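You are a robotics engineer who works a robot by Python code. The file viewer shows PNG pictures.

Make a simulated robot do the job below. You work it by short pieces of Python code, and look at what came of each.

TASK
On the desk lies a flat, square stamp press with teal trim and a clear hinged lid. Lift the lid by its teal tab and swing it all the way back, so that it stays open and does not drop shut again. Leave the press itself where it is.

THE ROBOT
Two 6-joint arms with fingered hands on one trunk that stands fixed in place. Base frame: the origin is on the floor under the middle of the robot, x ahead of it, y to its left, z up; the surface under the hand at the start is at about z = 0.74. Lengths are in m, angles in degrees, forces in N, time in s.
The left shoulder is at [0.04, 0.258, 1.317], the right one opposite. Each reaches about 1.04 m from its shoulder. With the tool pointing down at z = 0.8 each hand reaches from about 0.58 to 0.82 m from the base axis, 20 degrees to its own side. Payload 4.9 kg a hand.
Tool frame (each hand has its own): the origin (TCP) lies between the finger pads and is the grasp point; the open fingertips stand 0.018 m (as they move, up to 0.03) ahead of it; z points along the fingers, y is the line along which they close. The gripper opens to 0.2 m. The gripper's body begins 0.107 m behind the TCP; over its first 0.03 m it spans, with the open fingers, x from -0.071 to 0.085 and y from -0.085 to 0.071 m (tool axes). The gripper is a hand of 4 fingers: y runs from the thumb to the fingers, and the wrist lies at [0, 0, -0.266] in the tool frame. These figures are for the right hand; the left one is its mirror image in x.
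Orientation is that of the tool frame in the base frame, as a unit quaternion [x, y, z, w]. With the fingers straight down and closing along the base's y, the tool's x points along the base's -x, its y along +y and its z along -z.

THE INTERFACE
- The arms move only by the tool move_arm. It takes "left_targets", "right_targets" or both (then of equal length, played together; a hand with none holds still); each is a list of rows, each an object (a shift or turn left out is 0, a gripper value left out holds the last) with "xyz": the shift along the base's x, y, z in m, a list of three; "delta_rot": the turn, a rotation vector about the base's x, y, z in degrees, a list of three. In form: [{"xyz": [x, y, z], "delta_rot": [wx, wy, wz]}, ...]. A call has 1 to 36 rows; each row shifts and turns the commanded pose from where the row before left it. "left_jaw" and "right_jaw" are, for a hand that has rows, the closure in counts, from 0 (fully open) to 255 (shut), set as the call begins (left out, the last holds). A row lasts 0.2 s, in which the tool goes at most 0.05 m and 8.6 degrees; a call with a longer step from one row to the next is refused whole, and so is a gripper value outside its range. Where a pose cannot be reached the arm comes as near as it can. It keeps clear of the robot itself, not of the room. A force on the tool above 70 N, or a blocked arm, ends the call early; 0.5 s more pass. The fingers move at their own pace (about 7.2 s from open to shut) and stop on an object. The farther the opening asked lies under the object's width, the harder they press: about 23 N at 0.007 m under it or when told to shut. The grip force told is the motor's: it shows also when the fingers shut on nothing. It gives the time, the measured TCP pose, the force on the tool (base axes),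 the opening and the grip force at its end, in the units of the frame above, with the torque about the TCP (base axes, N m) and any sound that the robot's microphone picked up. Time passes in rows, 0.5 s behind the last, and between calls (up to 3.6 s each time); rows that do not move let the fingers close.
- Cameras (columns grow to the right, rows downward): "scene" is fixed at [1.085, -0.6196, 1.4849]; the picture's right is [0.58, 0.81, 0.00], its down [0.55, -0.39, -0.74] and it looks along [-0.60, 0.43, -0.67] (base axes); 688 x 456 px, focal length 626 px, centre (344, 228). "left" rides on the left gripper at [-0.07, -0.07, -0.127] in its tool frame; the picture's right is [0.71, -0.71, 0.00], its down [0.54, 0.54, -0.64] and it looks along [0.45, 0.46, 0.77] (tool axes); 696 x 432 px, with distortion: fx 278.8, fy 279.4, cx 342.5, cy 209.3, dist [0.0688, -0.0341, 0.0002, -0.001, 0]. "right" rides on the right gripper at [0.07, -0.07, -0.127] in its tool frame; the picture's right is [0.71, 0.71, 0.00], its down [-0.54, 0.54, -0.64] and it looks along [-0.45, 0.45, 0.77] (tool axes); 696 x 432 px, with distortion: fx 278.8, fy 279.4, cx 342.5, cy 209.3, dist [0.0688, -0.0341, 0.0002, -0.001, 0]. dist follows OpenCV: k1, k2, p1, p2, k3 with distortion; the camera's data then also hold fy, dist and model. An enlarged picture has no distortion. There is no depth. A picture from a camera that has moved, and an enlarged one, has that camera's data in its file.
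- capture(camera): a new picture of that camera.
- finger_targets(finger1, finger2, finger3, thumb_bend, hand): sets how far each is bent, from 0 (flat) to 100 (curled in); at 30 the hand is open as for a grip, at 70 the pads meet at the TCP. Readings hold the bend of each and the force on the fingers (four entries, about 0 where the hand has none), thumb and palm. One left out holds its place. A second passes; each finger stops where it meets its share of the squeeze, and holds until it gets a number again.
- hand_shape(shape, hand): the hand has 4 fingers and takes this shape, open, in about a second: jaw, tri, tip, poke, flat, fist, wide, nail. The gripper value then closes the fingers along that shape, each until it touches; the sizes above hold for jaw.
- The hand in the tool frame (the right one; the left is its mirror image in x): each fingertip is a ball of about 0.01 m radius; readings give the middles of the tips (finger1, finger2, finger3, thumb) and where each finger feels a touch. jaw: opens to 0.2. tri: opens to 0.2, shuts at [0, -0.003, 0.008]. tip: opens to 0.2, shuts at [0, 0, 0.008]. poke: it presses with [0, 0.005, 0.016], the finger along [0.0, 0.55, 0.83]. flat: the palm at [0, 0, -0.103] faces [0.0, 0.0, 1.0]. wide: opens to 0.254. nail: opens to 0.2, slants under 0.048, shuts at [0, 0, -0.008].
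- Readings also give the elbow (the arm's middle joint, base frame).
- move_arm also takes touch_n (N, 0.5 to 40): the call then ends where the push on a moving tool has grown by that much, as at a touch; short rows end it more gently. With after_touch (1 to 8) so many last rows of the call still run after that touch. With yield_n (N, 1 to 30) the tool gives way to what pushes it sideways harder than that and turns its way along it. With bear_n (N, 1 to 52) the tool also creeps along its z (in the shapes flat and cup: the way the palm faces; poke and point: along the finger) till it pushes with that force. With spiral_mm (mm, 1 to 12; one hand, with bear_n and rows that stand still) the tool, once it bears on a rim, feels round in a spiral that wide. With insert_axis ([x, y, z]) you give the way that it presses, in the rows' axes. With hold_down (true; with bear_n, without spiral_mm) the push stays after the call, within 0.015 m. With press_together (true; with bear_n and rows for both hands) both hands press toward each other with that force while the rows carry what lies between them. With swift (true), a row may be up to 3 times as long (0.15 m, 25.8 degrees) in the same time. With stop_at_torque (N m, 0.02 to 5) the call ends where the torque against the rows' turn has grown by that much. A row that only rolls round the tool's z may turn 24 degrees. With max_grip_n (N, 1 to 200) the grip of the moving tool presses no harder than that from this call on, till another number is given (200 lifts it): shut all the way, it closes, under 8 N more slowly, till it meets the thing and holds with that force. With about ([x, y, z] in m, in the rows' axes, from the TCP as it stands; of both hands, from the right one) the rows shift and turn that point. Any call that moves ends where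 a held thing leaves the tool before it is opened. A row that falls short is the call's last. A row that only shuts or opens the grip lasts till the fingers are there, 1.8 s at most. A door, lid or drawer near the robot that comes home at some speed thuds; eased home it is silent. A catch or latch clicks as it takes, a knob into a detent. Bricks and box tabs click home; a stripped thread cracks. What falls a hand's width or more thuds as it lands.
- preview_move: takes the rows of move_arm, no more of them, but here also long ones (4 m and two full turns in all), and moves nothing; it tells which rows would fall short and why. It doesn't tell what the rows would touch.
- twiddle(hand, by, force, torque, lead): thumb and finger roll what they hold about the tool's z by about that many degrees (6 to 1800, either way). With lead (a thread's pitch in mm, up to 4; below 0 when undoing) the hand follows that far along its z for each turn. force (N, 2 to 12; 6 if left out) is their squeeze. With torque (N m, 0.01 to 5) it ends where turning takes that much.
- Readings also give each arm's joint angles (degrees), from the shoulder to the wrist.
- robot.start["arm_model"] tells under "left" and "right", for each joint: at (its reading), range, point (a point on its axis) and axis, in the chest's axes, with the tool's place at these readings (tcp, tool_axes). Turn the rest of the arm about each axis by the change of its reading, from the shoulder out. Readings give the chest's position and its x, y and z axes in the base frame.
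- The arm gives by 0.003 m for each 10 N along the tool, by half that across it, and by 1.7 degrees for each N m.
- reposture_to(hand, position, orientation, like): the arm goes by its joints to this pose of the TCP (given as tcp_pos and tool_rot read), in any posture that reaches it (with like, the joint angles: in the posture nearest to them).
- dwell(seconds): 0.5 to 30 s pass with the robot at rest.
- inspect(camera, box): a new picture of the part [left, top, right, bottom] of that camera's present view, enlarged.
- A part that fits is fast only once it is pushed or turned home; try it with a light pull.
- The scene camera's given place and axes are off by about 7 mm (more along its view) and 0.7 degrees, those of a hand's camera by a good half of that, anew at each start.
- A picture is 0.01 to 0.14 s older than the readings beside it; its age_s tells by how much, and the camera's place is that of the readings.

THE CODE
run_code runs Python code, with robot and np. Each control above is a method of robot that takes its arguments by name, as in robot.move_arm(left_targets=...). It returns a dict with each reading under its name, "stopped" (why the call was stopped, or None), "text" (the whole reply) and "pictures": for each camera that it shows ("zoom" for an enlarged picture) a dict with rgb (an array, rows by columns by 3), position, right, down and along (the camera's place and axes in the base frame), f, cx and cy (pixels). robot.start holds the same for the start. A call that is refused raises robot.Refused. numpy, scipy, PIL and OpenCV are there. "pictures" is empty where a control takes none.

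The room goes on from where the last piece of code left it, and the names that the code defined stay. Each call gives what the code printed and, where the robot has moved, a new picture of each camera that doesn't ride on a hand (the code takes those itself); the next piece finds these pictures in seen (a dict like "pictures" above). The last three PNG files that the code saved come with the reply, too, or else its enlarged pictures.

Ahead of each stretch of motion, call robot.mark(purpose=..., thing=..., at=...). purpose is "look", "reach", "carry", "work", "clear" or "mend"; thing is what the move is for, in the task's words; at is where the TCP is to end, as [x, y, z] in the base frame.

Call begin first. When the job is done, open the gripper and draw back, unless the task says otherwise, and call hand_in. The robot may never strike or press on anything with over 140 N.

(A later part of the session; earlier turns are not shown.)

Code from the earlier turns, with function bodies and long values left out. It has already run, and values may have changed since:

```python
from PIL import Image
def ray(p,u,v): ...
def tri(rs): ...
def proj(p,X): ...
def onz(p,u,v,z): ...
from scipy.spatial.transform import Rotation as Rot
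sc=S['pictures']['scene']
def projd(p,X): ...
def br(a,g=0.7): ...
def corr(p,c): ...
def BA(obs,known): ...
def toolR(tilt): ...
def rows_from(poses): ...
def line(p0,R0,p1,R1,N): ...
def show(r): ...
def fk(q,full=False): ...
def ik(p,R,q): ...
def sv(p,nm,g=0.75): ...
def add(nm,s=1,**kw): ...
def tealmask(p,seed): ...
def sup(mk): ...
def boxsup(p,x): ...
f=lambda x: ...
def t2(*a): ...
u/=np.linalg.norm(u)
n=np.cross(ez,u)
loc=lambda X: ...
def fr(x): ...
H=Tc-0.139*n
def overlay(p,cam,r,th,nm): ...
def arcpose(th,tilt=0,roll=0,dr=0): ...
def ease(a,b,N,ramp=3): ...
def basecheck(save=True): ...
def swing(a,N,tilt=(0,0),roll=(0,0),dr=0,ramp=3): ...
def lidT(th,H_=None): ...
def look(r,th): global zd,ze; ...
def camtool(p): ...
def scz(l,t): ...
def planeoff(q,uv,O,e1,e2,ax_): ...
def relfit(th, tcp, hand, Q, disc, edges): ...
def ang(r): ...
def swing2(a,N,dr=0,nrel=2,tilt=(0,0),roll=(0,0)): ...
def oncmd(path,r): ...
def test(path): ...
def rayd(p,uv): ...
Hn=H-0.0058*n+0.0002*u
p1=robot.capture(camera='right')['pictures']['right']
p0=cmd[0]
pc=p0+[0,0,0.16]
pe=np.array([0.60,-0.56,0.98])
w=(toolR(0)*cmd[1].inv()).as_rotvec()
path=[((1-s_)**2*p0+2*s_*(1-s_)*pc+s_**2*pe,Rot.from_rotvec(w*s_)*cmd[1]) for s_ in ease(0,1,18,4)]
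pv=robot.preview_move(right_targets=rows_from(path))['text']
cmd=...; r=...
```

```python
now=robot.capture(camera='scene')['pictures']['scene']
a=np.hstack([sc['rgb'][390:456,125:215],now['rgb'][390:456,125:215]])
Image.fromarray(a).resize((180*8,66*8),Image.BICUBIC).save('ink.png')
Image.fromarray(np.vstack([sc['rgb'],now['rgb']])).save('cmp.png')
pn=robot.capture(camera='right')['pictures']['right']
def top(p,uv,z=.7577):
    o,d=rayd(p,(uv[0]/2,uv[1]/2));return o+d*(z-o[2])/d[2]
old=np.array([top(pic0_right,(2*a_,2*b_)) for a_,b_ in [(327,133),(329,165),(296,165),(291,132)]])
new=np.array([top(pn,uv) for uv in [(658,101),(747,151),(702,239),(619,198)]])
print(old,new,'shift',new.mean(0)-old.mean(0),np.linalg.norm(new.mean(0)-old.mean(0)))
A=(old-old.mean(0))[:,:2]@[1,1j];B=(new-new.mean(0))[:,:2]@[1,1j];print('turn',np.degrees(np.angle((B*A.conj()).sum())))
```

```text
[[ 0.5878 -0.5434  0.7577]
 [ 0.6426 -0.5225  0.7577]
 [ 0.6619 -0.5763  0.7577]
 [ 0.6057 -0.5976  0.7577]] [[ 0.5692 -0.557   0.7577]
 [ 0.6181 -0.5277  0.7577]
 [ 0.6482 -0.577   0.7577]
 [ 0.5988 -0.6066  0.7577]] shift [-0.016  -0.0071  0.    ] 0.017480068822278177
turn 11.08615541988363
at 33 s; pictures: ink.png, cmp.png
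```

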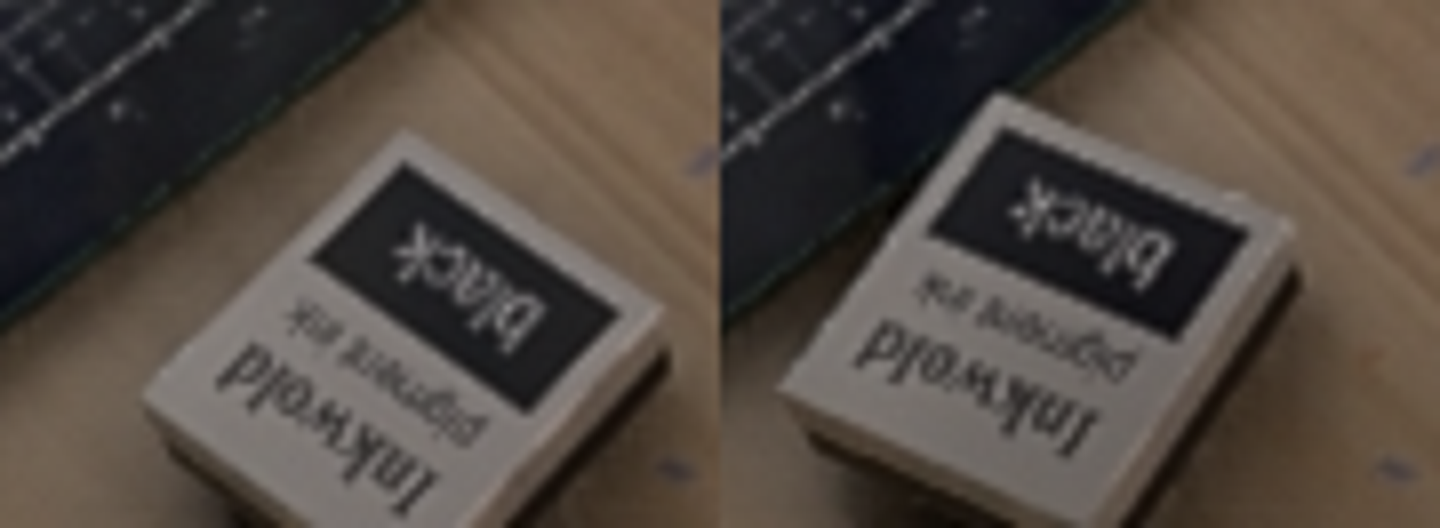

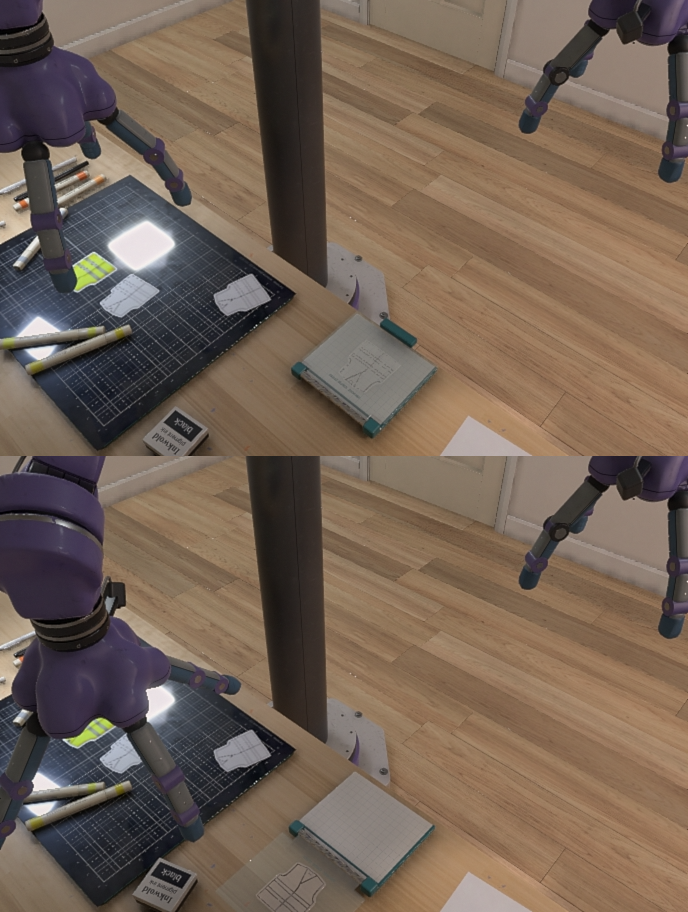

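Request:
hand_in()

```text
Handed in.
```

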